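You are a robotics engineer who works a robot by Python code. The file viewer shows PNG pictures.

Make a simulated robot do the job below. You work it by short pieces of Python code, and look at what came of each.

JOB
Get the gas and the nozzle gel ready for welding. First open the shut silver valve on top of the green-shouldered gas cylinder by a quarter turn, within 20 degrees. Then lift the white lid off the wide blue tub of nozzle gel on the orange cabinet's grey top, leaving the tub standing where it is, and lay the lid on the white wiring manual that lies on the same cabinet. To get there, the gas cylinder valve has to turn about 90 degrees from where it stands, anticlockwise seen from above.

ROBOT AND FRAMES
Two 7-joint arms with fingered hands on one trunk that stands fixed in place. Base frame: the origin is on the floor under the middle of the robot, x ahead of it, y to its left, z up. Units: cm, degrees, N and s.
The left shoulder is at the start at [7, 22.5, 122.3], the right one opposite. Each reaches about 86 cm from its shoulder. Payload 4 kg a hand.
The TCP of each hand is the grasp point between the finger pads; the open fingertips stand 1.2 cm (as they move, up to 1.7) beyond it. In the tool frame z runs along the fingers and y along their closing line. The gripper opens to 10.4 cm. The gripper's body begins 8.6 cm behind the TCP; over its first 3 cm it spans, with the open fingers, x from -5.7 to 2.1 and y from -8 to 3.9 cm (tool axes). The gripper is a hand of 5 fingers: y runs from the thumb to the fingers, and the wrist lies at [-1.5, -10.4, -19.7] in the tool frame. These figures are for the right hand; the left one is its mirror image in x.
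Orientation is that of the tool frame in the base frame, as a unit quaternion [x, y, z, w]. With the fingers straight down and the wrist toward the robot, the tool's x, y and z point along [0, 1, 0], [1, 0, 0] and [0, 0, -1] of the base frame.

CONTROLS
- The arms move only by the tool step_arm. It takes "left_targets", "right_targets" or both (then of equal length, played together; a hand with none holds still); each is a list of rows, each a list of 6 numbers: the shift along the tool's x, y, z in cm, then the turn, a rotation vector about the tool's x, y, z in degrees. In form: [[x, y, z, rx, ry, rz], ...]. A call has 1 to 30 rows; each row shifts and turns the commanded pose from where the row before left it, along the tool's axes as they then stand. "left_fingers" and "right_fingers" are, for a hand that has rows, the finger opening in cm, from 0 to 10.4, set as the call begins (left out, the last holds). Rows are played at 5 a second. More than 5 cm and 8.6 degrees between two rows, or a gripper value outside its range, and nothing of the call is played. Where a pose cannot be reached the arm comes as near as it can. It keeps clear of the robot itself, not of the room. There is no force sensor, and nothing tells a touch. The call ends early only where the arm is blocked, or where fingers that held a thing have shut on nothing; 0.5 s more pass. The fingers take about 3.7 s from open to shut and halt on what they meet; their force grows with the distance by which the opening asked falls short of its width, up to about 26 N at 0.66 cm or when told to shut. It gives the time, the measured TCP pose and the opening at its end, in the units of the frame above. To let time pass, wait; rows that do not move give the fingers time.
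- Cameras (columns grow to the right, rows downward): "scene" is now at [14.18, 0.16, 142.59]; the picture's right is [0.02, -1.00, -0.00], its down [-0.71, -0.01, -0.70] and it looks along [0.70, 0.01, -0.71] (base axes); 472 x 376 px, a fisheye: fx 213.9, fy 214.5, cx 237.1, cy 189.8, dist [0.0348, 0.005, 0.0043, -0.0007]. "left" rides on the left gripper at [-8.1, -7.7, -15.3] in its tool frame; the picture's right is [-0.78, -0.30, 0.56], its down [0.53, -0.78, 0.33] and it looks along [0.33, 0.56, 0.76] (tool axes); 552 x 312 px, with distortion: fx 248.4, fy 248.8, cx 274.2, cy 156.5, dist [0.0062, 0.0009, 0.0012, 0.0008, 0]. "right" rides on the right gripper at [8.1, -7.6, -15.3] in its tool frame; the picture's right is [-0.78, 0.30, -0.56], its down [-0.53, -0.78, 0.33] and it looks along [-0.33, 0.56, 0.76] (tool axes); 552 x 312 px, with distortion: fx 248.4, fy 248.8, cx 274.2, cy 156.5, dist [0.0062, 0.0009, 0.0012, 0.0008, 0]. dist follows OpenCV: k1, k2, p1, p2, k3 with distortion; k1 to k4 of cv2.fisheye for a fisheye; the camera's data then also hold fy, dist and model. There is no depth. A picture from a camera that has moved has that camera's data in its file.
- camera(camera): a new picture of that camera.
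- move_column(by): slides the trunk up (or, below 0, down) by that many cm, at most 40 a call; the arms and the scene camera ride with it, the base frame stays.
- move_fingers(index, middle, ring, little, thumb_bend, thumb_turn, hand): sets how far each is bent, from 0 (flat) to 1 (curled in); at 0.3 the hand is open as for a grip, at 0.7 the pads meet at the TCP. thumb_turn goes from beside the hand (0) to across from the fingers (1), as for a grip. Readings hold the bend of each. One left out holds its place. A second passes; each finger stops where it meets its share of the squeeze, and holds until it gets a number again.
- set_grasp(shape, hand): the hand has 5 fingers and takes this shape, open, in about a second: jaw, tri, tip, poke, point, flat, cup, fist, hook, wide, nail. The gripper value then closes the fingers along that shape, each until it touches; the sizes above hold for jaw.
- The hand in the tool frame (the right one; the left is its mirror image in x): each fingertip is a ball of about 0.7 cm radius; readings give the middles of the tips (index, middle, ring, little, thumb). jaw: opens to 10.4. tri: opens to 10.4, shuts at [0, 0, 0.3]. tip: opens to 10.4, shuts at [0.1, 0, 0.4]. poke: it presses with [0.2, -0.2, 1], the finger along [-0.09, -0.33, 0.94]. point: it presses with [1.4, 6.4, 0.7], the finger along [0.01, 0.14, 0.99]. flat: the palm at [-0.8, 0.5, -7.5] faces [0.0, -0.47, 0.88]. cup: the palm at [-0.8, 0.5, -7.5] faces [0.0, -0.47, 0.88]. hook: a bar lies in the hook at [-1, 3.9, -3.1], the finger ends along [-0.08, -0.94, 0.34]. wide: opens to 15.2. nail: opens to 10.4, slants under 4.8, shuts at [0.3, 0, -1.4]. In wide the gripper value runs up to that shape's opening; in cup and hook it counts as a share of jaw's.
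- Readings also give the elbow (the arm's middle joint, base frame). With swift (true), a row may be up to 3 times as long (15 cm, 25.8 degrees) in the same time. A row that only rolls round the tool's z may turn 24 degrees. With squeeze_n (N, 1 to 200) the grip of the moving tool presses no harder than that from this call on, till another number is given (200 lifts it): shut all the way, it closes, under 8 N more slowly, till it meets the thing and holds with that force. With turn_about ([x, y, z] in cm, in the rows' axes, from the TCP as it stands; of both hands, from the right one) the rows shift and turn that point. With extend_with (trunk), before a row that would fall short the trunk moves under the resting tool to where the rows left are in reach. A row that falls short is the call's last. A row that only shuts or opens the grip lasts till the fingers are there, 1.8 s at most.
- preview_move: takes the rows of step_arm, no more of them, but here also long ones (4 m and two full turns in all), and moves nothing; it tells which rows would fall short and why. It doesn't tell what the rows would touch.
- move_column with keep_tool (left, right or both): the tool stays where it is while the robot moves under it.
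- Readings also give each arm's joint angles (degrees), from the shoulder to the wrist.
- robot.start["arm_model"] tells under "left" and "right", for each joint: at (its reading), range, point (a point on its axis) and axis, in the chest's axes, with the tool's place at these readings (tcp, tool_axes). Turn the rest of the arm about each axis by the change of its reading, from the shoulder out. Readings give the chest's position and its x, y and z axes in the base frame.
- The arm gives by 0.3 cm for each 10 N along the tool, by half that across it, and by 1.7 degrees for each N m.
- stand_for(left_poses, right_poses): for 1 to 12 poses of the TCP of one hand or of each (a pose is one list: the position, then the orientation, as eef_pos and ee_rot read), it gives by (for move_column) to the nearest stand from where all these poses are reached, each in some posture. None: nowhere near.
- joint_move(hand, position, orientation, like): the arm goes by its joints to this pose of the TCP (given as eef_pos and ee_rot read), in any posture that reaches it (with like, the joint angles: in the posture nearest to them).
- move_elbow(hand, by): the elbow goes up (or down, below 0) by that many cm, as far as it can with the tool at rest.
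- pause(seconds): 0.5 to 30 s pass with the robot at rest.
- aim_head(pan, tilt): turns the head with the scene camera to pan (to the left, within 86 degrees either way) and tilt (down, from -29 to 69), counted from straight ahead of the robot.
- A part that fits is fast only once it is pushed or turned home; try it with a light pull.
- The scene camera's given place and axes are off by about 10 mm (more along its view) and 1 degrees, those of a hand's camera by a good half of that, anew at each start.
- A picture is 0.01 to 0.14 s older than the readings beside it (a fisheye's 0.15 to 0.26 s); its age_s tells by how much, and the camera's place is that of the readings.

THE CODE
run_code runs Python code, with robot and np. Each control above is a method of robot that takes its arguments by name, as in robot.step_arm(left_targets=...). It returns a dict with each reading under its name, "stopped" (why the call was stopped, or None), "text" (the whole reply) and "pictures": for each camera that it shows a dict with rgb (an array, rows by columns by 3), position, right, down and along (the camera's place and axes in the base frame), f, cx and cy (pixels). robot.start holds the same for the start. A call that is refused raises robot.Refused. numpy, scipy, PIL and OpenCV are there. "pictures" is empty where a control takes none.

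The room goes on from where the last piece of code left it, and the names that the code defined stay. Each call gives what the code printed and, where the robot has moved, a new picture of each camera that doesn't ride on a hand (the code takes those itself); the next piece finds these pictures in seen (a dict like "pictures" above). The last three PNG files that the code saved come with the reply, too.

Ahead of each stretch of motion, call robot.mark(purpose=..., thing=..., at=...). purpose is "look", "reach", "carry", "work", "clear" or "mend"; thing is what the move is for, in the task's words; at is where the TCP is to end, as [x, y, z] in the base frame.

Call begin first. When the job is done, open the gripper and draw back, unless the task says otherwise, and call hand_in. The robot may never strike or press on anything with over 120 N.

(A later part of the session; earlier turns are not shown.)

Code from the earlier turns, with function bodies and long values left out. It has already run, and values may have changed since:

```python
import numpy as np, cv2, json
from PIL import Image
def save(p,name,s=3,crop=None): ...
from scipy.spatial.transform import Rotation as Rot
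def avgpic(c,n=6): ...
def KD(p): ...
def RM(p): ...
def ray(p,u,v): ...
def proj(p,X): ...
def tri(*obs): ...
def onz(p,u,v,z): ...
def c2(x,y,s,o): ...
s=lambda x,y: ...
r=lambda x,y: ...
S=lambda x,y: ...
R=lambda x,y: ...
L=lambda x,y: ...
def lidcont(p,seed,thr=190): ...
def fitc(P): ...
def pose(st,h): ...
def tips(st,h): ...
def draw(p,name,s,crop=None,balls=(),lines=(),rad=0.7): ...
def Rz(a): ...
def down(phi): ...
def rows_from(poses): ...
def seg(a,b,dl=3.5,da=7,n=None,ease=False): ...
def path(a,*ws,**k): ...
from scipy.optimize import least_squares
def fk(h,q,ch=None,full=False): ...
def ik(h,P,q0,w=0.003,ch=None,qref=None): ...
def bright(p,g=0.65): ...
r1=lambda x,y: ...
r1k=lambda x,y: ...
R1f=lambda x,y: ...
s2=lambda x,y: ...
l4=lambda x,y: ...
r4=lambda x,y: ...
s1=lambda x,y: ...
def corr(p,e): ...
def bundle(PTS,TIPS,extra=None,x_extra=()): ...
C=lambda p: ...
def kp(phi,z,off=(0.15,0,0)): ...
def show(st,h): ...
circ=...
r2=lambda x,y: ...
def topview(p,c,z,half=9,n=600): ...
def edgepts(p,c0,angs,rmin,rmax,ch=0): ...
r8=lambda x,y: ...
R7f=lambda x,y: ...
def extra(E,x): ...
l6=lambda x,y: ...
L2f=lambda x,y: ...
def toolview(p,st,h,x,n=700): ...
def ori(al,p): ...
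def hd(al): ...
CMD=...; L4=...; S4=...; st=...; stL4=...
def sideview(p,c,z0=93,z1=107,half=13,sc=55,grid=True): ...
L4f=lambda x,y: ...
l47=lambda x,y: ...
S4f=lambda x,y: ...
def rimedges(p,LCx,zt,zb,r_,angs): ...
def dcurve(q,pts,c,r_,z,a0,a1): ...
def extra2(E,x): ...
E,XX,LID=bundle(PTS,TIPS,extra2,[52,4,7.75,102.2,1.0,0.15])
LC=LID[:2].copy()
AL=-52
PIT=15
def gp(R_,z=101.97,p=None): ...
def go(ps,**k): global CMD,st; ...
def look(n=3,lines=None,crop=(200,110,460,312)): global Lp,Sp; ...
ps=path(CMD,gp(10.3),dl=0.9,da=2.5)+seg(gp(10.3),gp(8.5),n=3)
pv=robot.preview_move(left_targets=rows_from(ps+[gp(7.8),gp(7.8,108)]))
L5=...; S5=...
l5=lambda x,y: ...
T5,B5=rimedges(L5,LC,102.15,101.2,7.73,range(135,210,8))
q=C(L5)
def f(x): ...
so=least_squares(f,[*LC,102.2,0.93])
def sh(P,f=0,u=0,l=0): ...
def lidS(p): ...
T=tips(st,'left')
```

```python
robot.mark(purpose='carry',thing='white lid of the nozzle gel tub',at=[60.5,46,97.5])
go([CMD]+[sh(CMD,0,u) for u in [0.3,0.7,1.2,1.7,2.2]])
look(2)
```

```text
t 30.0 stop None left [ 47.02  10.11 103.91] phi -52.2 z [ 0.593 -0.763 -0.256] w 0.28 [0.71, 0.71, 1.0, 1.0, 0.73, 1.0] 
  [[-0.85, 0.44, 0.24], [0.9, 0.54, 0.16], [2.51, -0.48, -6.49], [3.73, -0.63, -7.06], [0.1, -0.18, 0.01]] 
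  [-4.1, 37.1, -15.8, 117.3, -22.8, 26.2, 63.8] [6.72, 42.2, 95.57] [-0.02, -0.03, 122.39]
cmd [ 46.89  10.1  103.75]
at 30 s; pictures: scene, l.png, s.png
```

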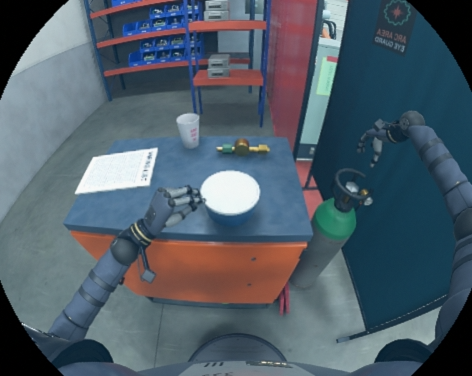

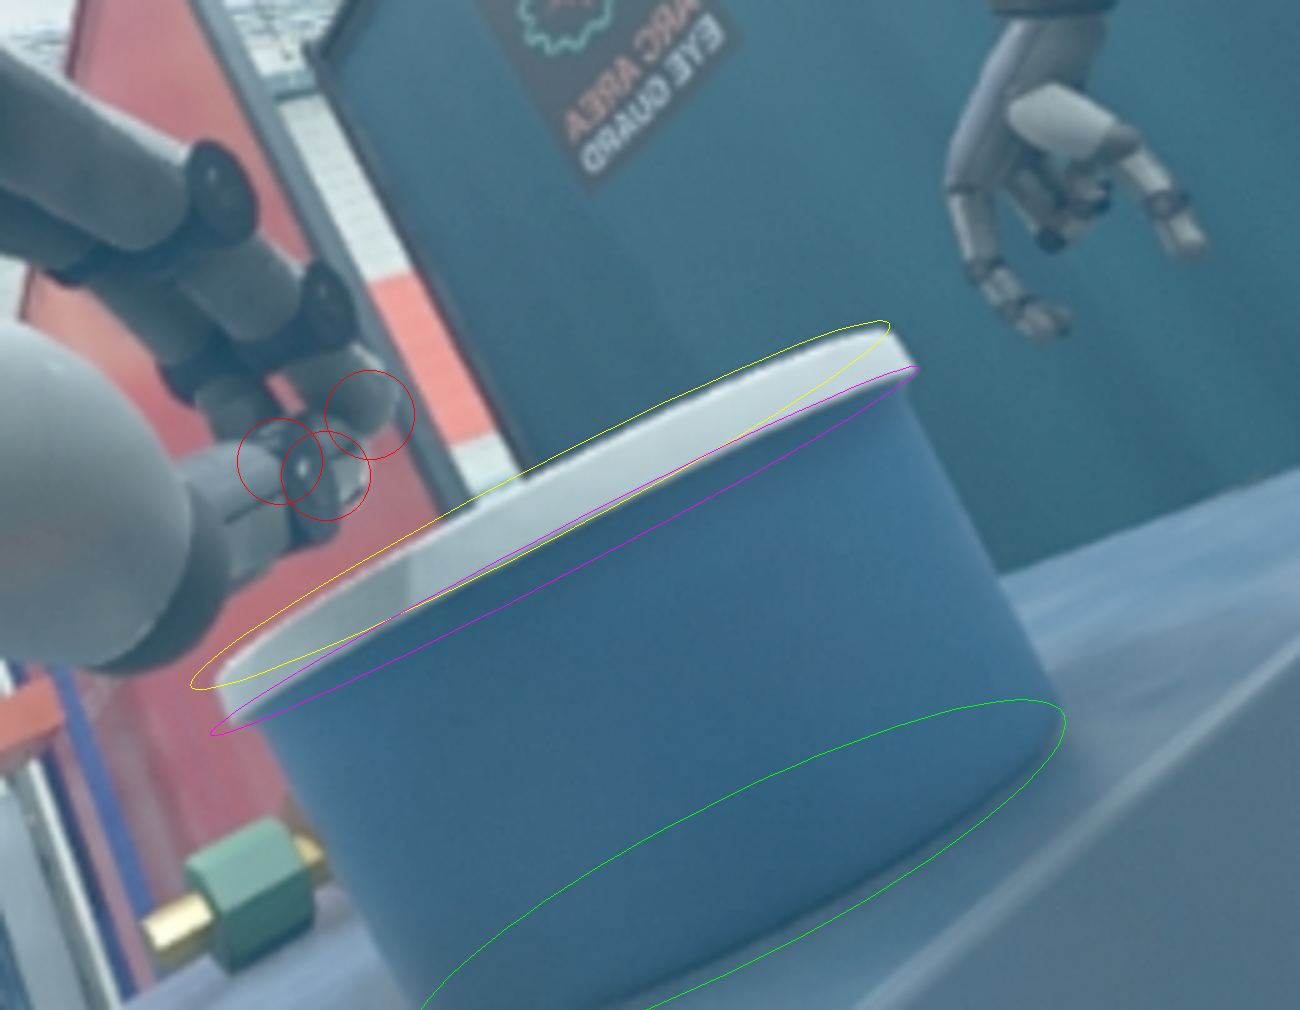

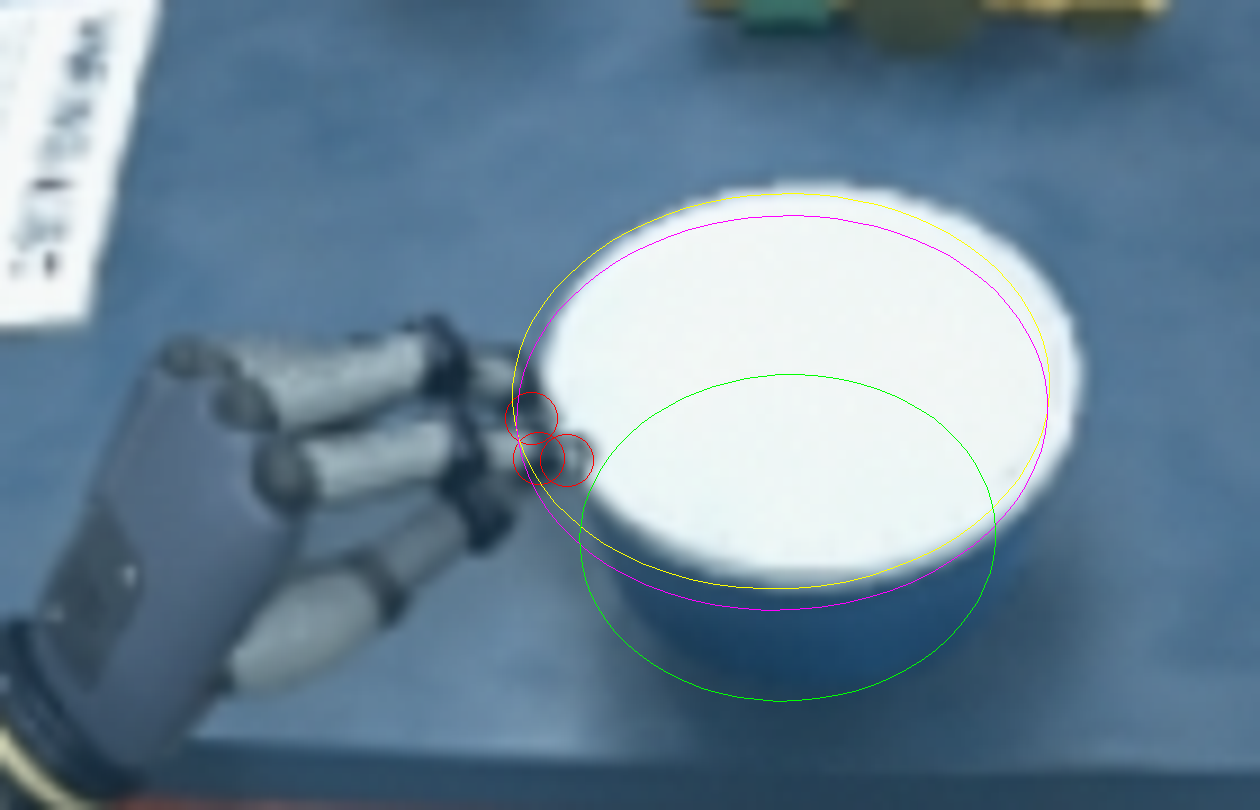

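```python
def lidS(p,c0=(230,192),z=(102.16,101.41)):
    e=edgepts(p,c0,range(-150,110,10),15,36);q=C(p);D=np.array([ray(q,u,v)[1] for u,v in e]);o=q['position']
    def f(x): return np.minimum(*[np.linalg.norm((o+D*((zz-o[2])/D[:,2:3]))[:,:2]-x[:2],axis=1) for zz in z])-7.73
    return least_squares(f,LC).x.round(2)
Sp=avgpic('scene',4);Sp['cam']='S'
n_=lidS(Sp);print(n_,n_-[51.67,3.91])
LC0=LID[:2].copy();LC=LC0+n_-[51.67,3.91];print(LC)
PH=35
post=(np.r_[LC,101.2]-down(PH).apply([8.6,-0.6,0]),down(PH));print(post[0])
aR=pose(st,'right')
from scipy.interpolate import CubicSpline
def smooth(ws,n):
    P=np.array([w[0] for w in ws],float);d=np.r_[0,np.cumsum(np.linalg.norm(np.diff(P,axis=0),axis=1))];d/=d[-1]
    RV=np.array([(ws[0][1].inv()*w[1]).as_rotvec() for w in ws])
    from scipy.interpolate import PchipInterpolator as PI
    t=np.arange(n+1)/n;t=0.25*t+0.75*(1-np.cos(np.pi*t))/2
    return [(p_,ws[0][1]*Rot.from_rotvec(r_)) for p_,r_ in zip(PI(d,P)(t),PI(d,RV)(t))]
out=hd(PH-90)
hov=(post[0]+1.2*out+[0,0,0.6],down(PH))
psR=smooth([aR,(np.array([64,-24,107.5]),down(20)),(post[0]+5*out+[0,0,3.5],down(PH-2)),hov],18)
print(np.array([p_[0] for p_ in psR]).round(1))
print(robot.preview_move(right_targets=rows_from(psR+[post]))['text'])
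q=np.array(st['right_joint angles'])
for P in psR: q,e=ik('right',P,q)
print(q.round(0),fk('right',q,full=True)[2].round(0))
```

```text
[52.44  3.13] [ 0.77 -0.78]
[52.4452067   3.19019399]
[ 57.86945528  -3.51036773 101.2       ]
[[ 68.2 -43.3 103.1]
 [ 68.  -42.5 103.4]
 [ 67.8 -41.3 103.9]
 [ 67.4 -39.6 104.6]
 [ 66.9 -37.6 105.3]
 [ 66.4 -35.2 106. ]
 [ 65.8 -32.5 106.6]
 [ 65.2 -29.5 107.1]
 [ 64.5 -26.5 107.4]
 [ 63.9 -23.3 107.5]
 [ 63.3 -19.9 107.3]
 [ 62.8 -16.6 106.9]
 [ 62.2 -13.4 106.4]
 [ 61.7 -10.7 105.7]
 [ 61.1  -8.6 105. ]
 [ 60.4  -6.9 104.3]
 [ 59.6  -5.8 103.3]
 [ 59.   -5.  102.4]
 [ 58.6  -4.5 101.8]]
every row is in reach
right fingertips at the last pose, as now bent (base frame): [[60.7, -0.6, 100.9], [61.8, -2.1, 100.9], [58.8, -6.1, 106.7], [59.4, -7.0, 107.4], [54.6, -6.0, 101.0]]
[ 72.  30. -68.  97.  59. -72.  28.] [[  7. -16. 122.]
 [  7. -23. 122.]
 [ 15. -28. 120.]
 [ 35. -38. 114.]
 [ 41. -30. 116.]
 [ 51. -12. 122.]
 [ 54. -10. 117.]]
at 30 s; pictures: scene
```

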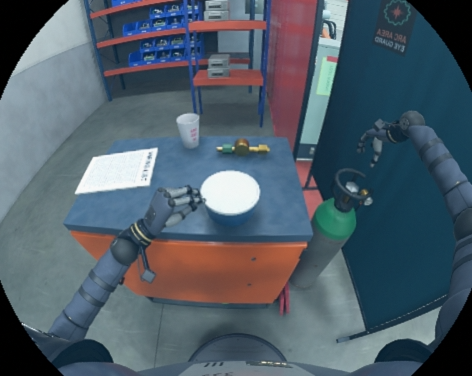

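```python
robot.mark(purpose='mend',thing='white lid of the nozzle gel tub',at=gp(7.6,101.6)[0].round(1).tolist())
psR=smooth([aR,(np.array([64,-24,104.5]),down(20)),(post[0]+5*out+[0,0,1.8],down(PH-2)),hov],17)
psL=smooth([CMD,gp(8.85,102.6),gp(8.7,101.55)],17)
go(psL,right_targets=rows_from(psR),left_fingers=2.1);show(st,'right');CMDR=hov;print(hov[0])
look(3)
def lookR(lines=None):
    global Rp
    Rp=avgpic('right',3);Rp['cam']='R'
    draw(C(Rp),'r.png',2.5,balls=list(tips(st,'right')[[0,1,4]])+list(tips(st,'left')[[0,1,4]]),lines=[circ(LC,7.73,102.15)] if lines is None else lines)
lookR()
for h in ['left','right']:
    T=tips(st,h);print(np.linalg.norm(T[:,:2]-LC,axis=1).round(2),T[:,2].round(2))
```

```text
t 33.9 stop None left [ 47.2   10.21 101.69] phi -52.2 z [ 0.593 -0.763 -0.256] w 1.95 [0.62, 0.62, 0.95, 0.96, 0.63, 1.0] 
  [[-0.78, 1.75, 0.41], [0.79, 1.76, 0.44], [2.5, -0.77, -5.64], [3.66, -0.97, -6.23], [-0.03, -1.8, 0.21]] 
  [-4.7, 35.0, -16.1, 113.7, -23.0, 29.6, 61.5] [6.57, 40.99, 95.06] [0.01, -0.01, 122.38]
cmd [ 47.09  10.05 101.55]
t 33.9 stop None right [ 58.55  -4.57 101.79] phi 35.0 z [-0.002  0.001 -1.   ] w 6.59 [0.45, 0.45, 0.95, 0.96, 0.45, 0.99] 
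  [[0.88, 3.96, 0.38], [-0.82, 3.97, 0.45], [-2.52, -0.69, -5.5], [-3.57, -0.76, -6.2], [-0.04, -4.11, 0.3]] 
  [72.8, 30.6, -68.2, 97.6, 59.7, -71.4, 28.3] [35.34, -37.8, 114.35] [0.01, -0.01, 122.38]
[ 58.557747    -4.49335019 101.8       ]
[ 7.94  7.94 14.65 15.51  9.02] [103.28 103.28 102.39 102.35  99.9 ]
[10.05 11.6  12.39 13.44 10.52] [101.41 101.33 107.29 107.98 101.49]
at 34 s; pictures: scene, l.png, s.png, r.png
```

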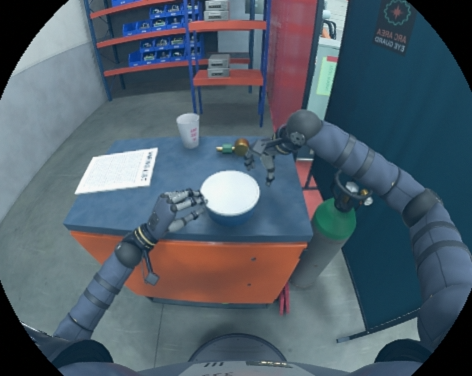

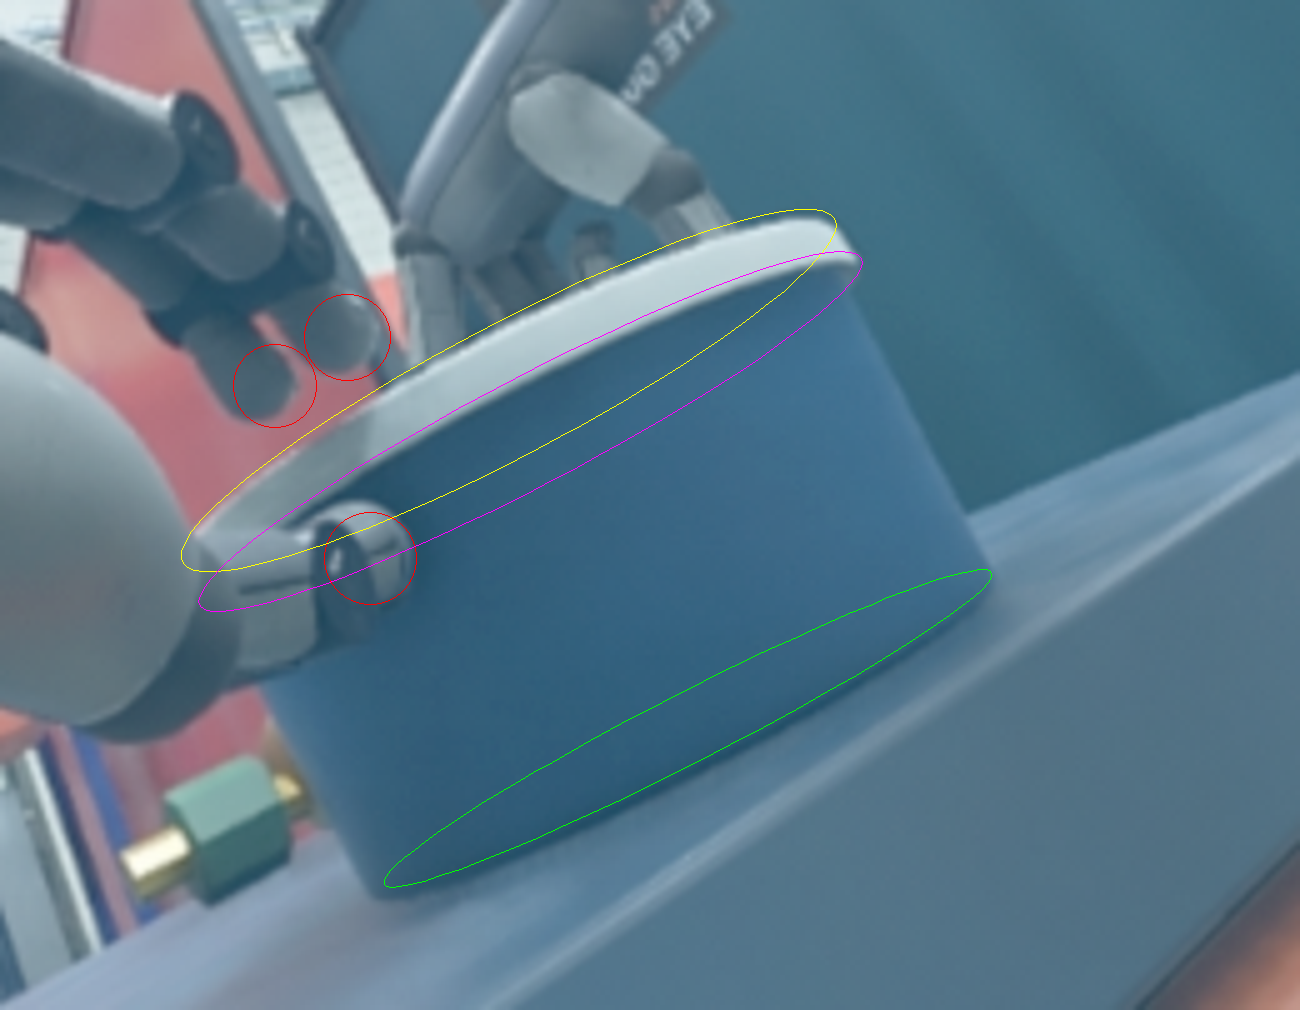

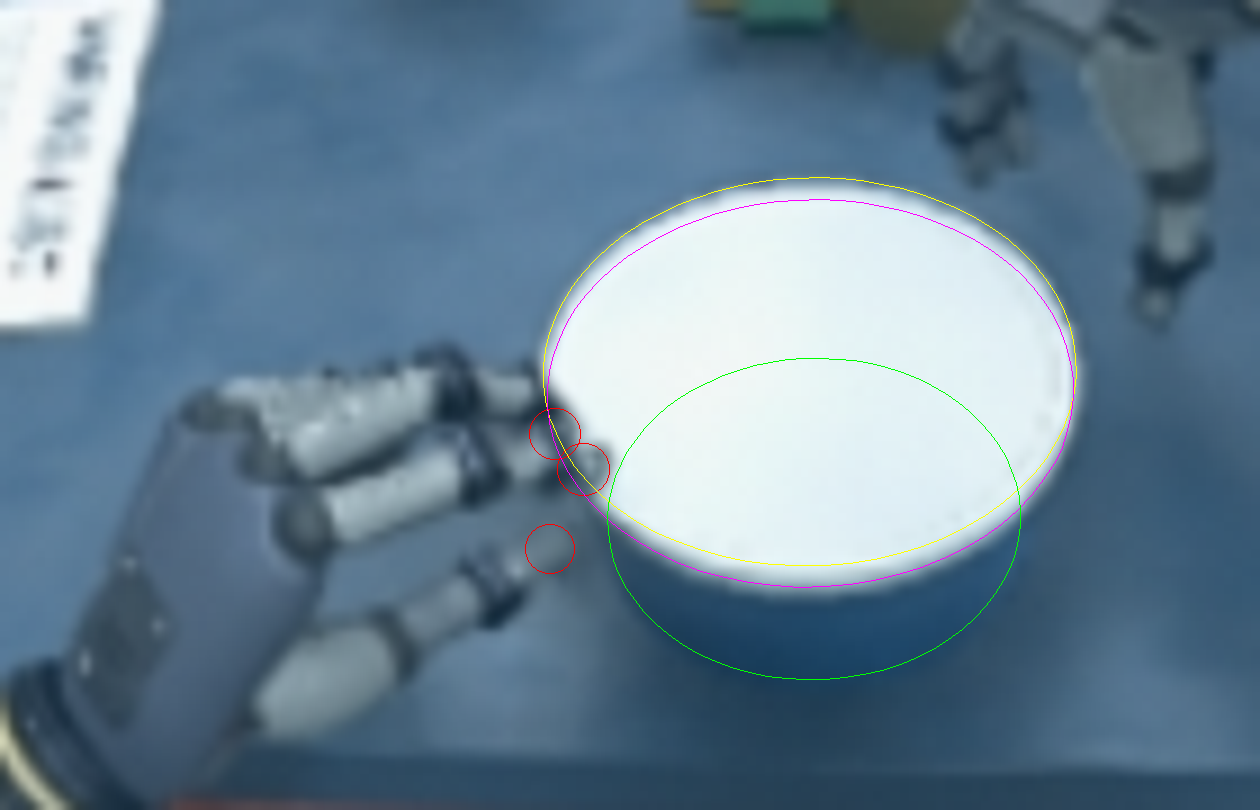

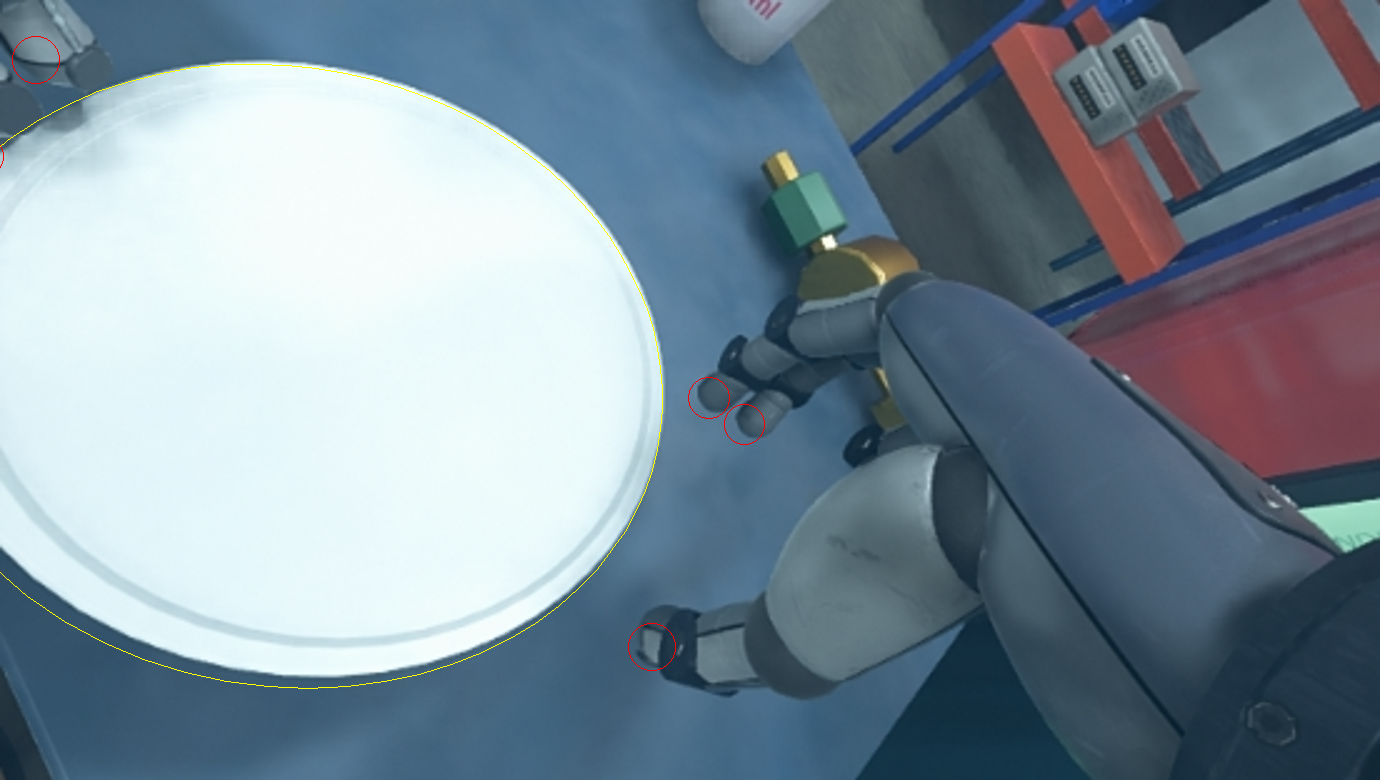

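```python
post=(hov[0]+down(PH).apply([1.4,0.25,0.9]),down(PH))
psL=[CMD,gp(8.3,101.6),gp(7.9,101.65),gp(7.6,101.75),gp(7.53,102.0),gp(7.53,102.4),gp(7.53,102.8),gp(7.53,103.2),gp(7.53,103.5)]
psR=path(hov,post,n=4)+[post]*4
go(psL,right_targets=rows_from(psR));show(st,'right');CMDR=post
look(3);lookR()
for h in ['left','right']:
    T=tips(st,h);print(np.linalg.norm(T[:,:2]-LC,axis=1).round(2),T[:,2].round(2))
```

```text
t 36.0 stop None left [ 47.82   9.36 103.54] phi -52.2 z [ 0.593 -0.763 -0.256] w 2.13 [0.62, 0.62, 0.95, 0.96, 0.62, 1.0] 
  [[-0.78, 1.75, 0.41], [0.79, 1.76, 0.44], [2.5, -0.77, -5.64], [3.66, -0.97, -6.23], [0.02, -1.72, 0.33]] 
  [-1.7, 36.0, -18.0, 115.6, -23.1, 25.6, 63.2] [7.93, 41.35, 95.04] [-0.0, -0.01, 122.39]
cmd [ 47.81   9.12 103.5 ]
t 36.0 stop None right [ 57.96  -3.34 100.95] phi 35.0 z [-0.004  0.002 -1.   ] w 6.59 [0.45, 0.45, 0.95, 0.96, 0.45, 0.99] 
  [[0.88, 3.96, 0.38], [-0.82, 3.97, 0.45], [-2.52, -0.69, -5.5], [-3.57, -0.76, -6.2], [-0.04, -4.11, 0.3]] 
  [72.0, 29.2, -68.9, 98.0, 57.8, -71.3, 30.1] [35.35, -36.9, 113.87] [-0.0, -0.01, 122.39]
[ 6.9   6.9  13.62 14.49  7.83] [105.13 105.13 104.24 104.2  101.79]
[ 8.98 10.47 11.05 12.1   9.18] [100.57 100.49 106.44 107.14 100.66]
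at 36 s; pictures: scene, l.png, s.png, r.png
```

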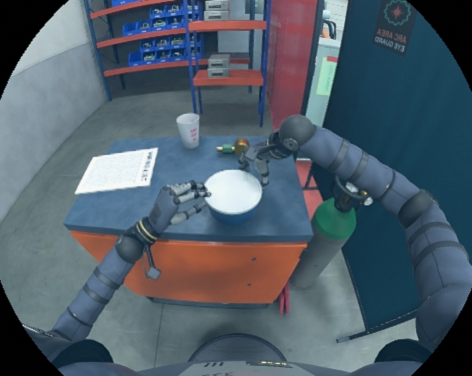

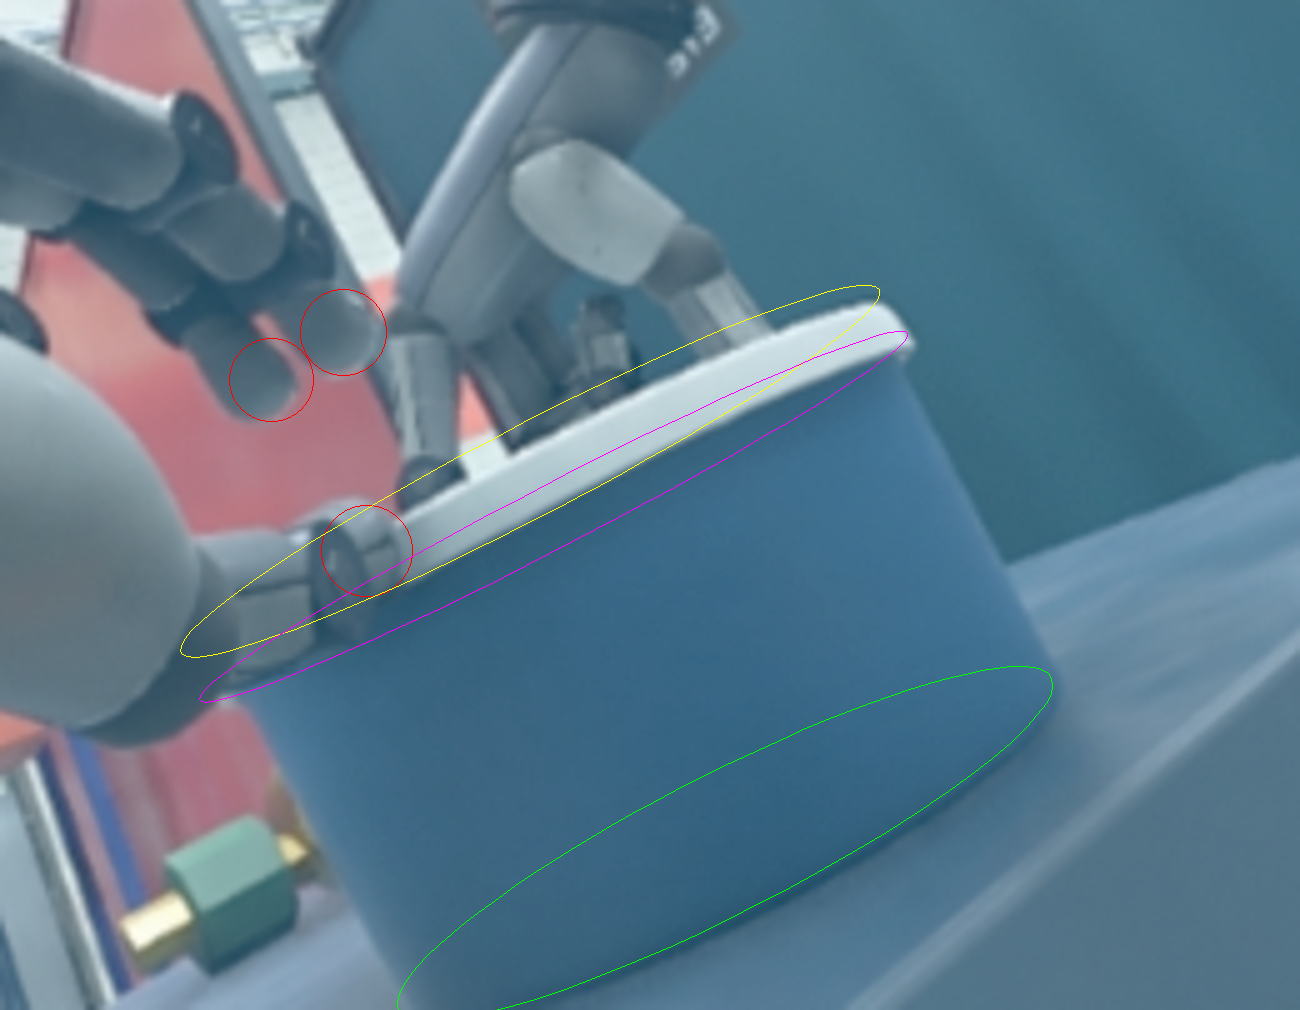

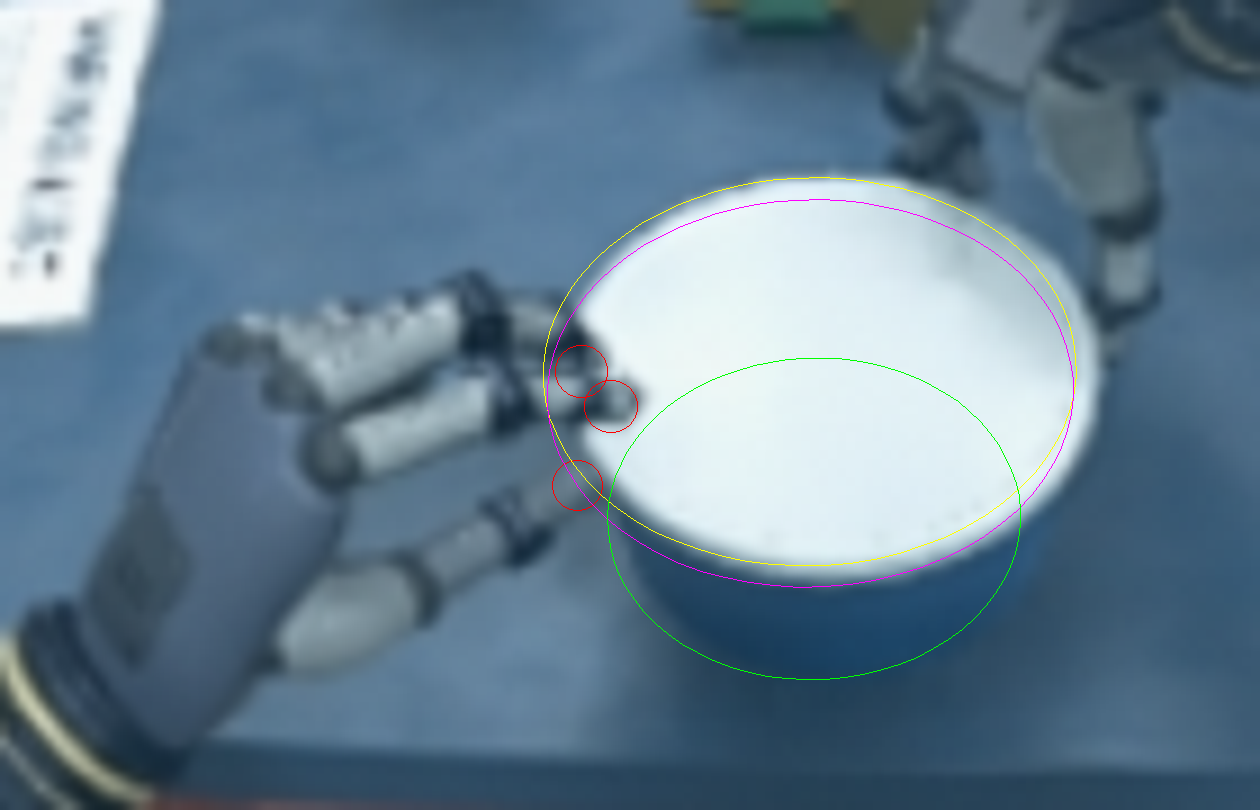

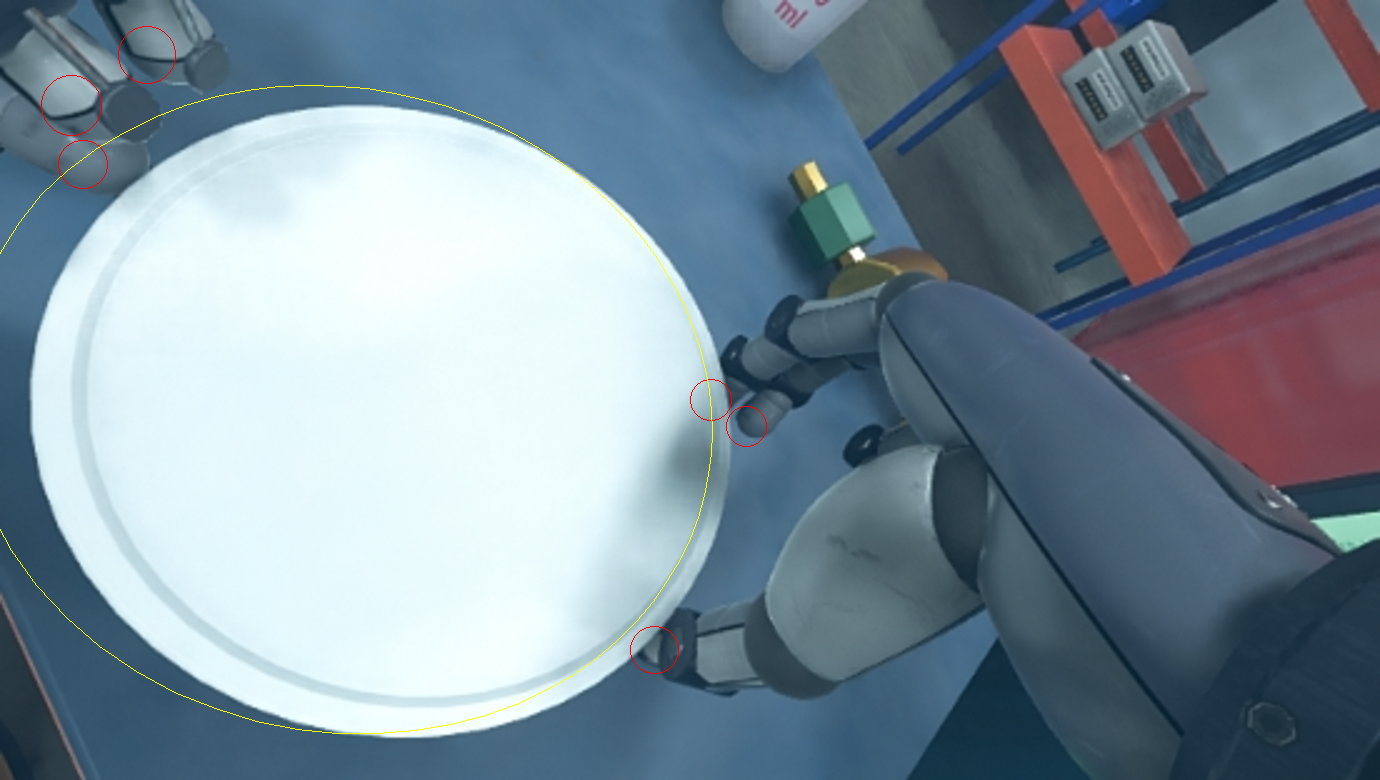

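```python
Lp=avgpic('left',8);Lp['cam']='L';Rp=avgpic('right',8);Rp['cam']='R';Sp=avgpic('scene',6);Sp['cam']='S';L8,R8,S8,st8=Lp,Rp,Sp,st
def lidR(p,c0=(152,168),angs=range(0,360,10),z=102.15,r0=95,r1=165):
    e=edgepts(p,c0,angs,r0,r1);P=np.array([onz(C(p),u,v,z) for u,v in e]);c,r_,s_=fitc(P)
    k=np.abs(np.linalg.norm(P[:,:2]-c,axis=1)-r_)<max(0.1,1.5*s_);return fitc(P[k])
for z in [101.7,101.9,102.15]: print(z,lidR(Rp,z=z))
print(lidS(Sp,(233,191)));print(tips(st,'left').round(2));print(tips(st,'right').round(2))
c=lidR(Rp,z=101.9)[0]
Image.fromarray(np.vstack([sideview(bright(C(L4),0.5),LC0,94,104,10,65),sideview(bright(C(Lp),0.5),c,94,104,10,65)])).save('t.png')
save(Rp,'r.png',9,(0,0,130,110))
```

```text
101.7 (array([53.2 ,  2.74]), np.float64(7.91), np.float64(0.012))
101.9 (array([53.12,  2.7 ]), np.float64(7.81), np.float64(0.012))
102.15 (array([53.01,  2.64]), np.float64(7.67), np.float64(0.012))
[52.73  2.52]
[[ 47.72   8.21 105.13]
 [ 48.98   9.15 105.13]
 [ 46.33  15.35 104.24]
 [ 46.86  16.56 104.2 ]
 [ 47.76   9.47 101.79]]
[[ 60.7   -0.35 100.57]
 [ 61.68  -1.74 100.49]
 [ 58.86  -5.81 106.44]
 [ 59.41  -6.71 107.14]
 [ 54.61  -5.73 100.66]]
at 36 s; pictures: t.png, r.png
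```

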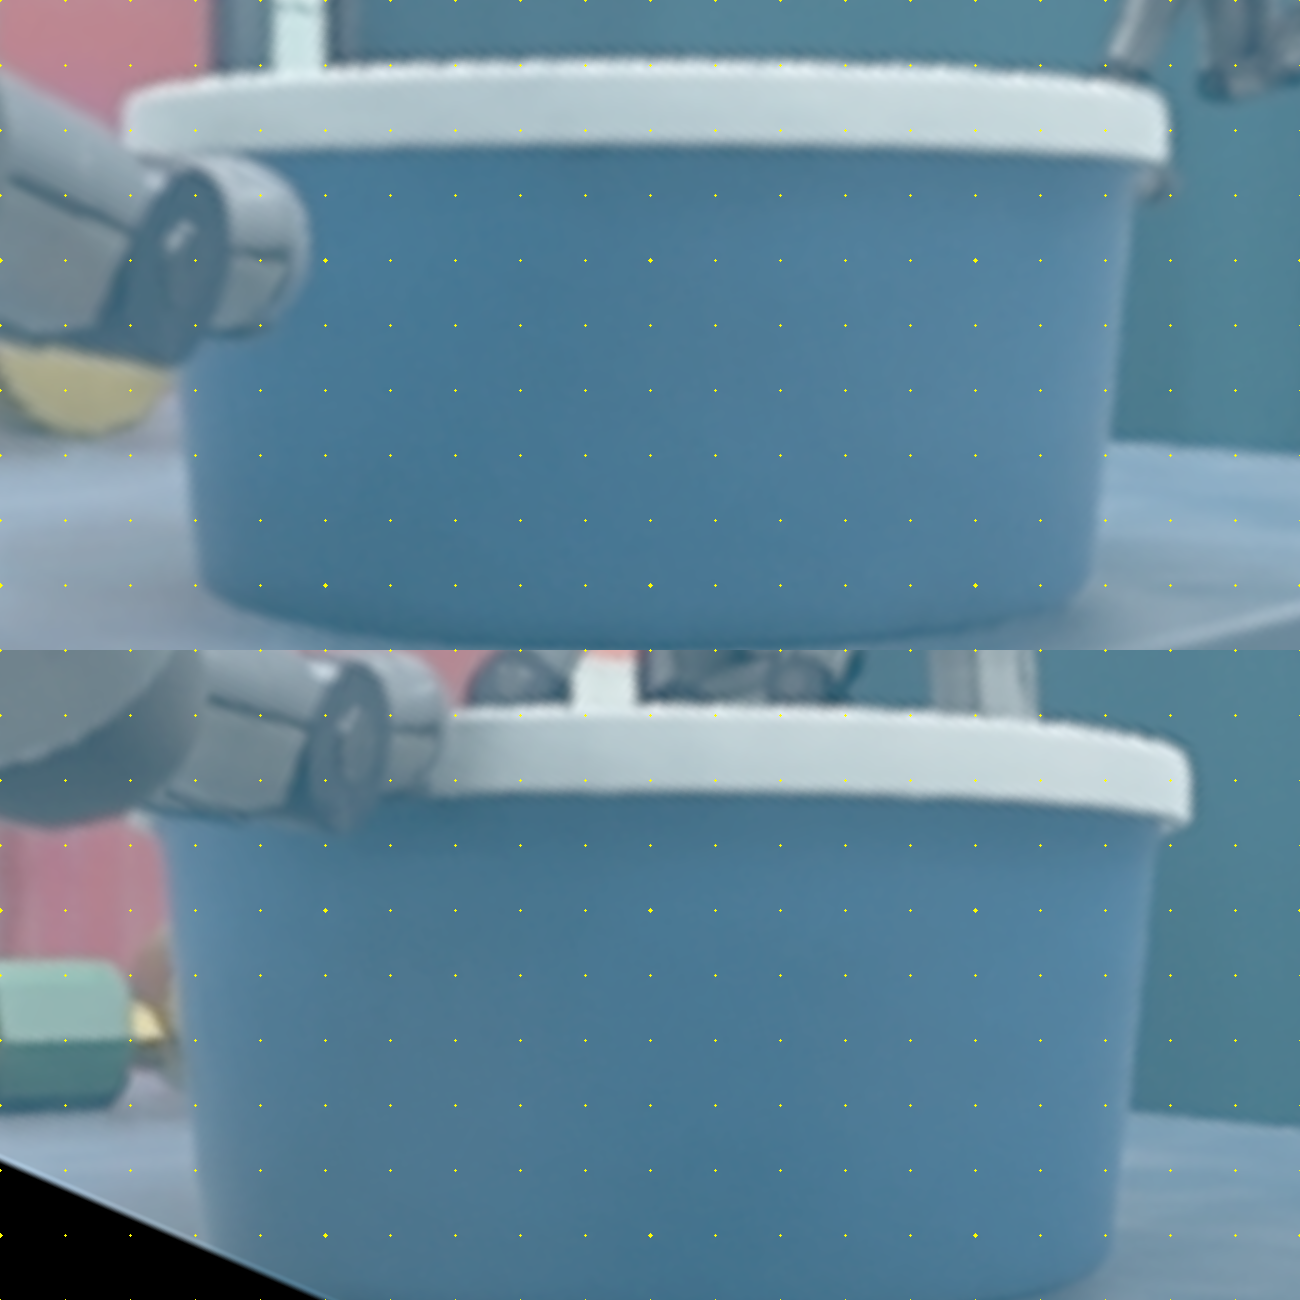

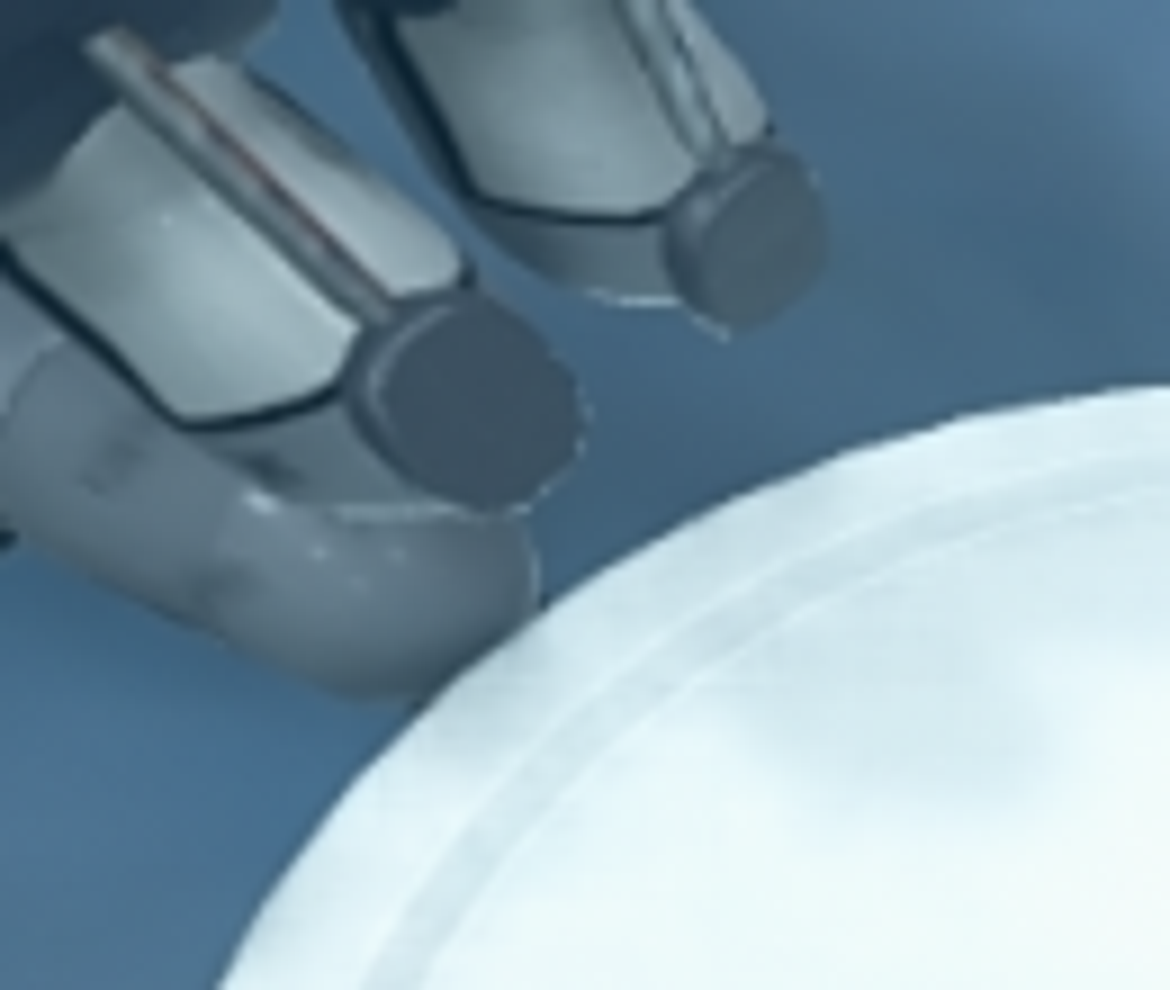

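```python
LC=np.array([52.8,2.6])
robot.mark(purpose='mend',thing='white lid of the nozzle gel tub',at=sh(CMD,0.7,0.9)[0].round(1).tolist())
go([CMD,sh(CMD,0,-0.3),sh(CMD,0.35,-0.35),sh(CMD,0.7,-0.35)]);show(st,'right')
look(2,crop=(200,110,460,312));lookR()
print(lidR(Rp,z=102.05),lidS(Sp,(233,191)));L9,R9,S9,st9=Lp,Rp,Sp,st
```

```text
t 37.2 stop None left [ 48.16   8.86 103.42] phi -52.1 z [ 0.594 -0.763 -0.255] w 1.9 [0.62, 0.62, 0.95, 0.96, 0.63, 1.0] 
  [[-0.78, 1.75, 0.41], [0.79, 1.76, 0.44], [2.5, -0.77, -5.64], [3.66, -0.97, -6.23], [-0.01, -1.75, 0.32]] 
  [-0.7, 35.2, -19.0, 114.6, -23.5, 25.5, 62.9] [8.5, 41.04, 94.97] [-0.03, -0.0, 122.38]
cmd [ 48.24   8.57 103.15]
t 37.2 stop None right [ 58.15  -3.33 101.02] phi 35.0 z [-0.004  0.002 -1.   ] w 6.61 [0.45, 0.45, 0.95, 0.96, 0.45, 1.0] 
  [[0.9, 3.99, 0.37], [-0.82, 3.97, 0.45], [-2.52, -0.69, -5.5], [-3.57, -0.76, -6.2], [-0.26, -4.17, 0.28]] 
  [72.0, 29.2, -68.9, 97.9, 57.9, -71.3, 29.9] [35.77, -36.96, 113.64] [-0.03, -0.0, 122.38]
(array([53.32,  2.33]), np.float64(7.72), np.float64(0.011)) [53.    2.18]
at 37 s; pictures: scene, l.png, s.png, r.png
```

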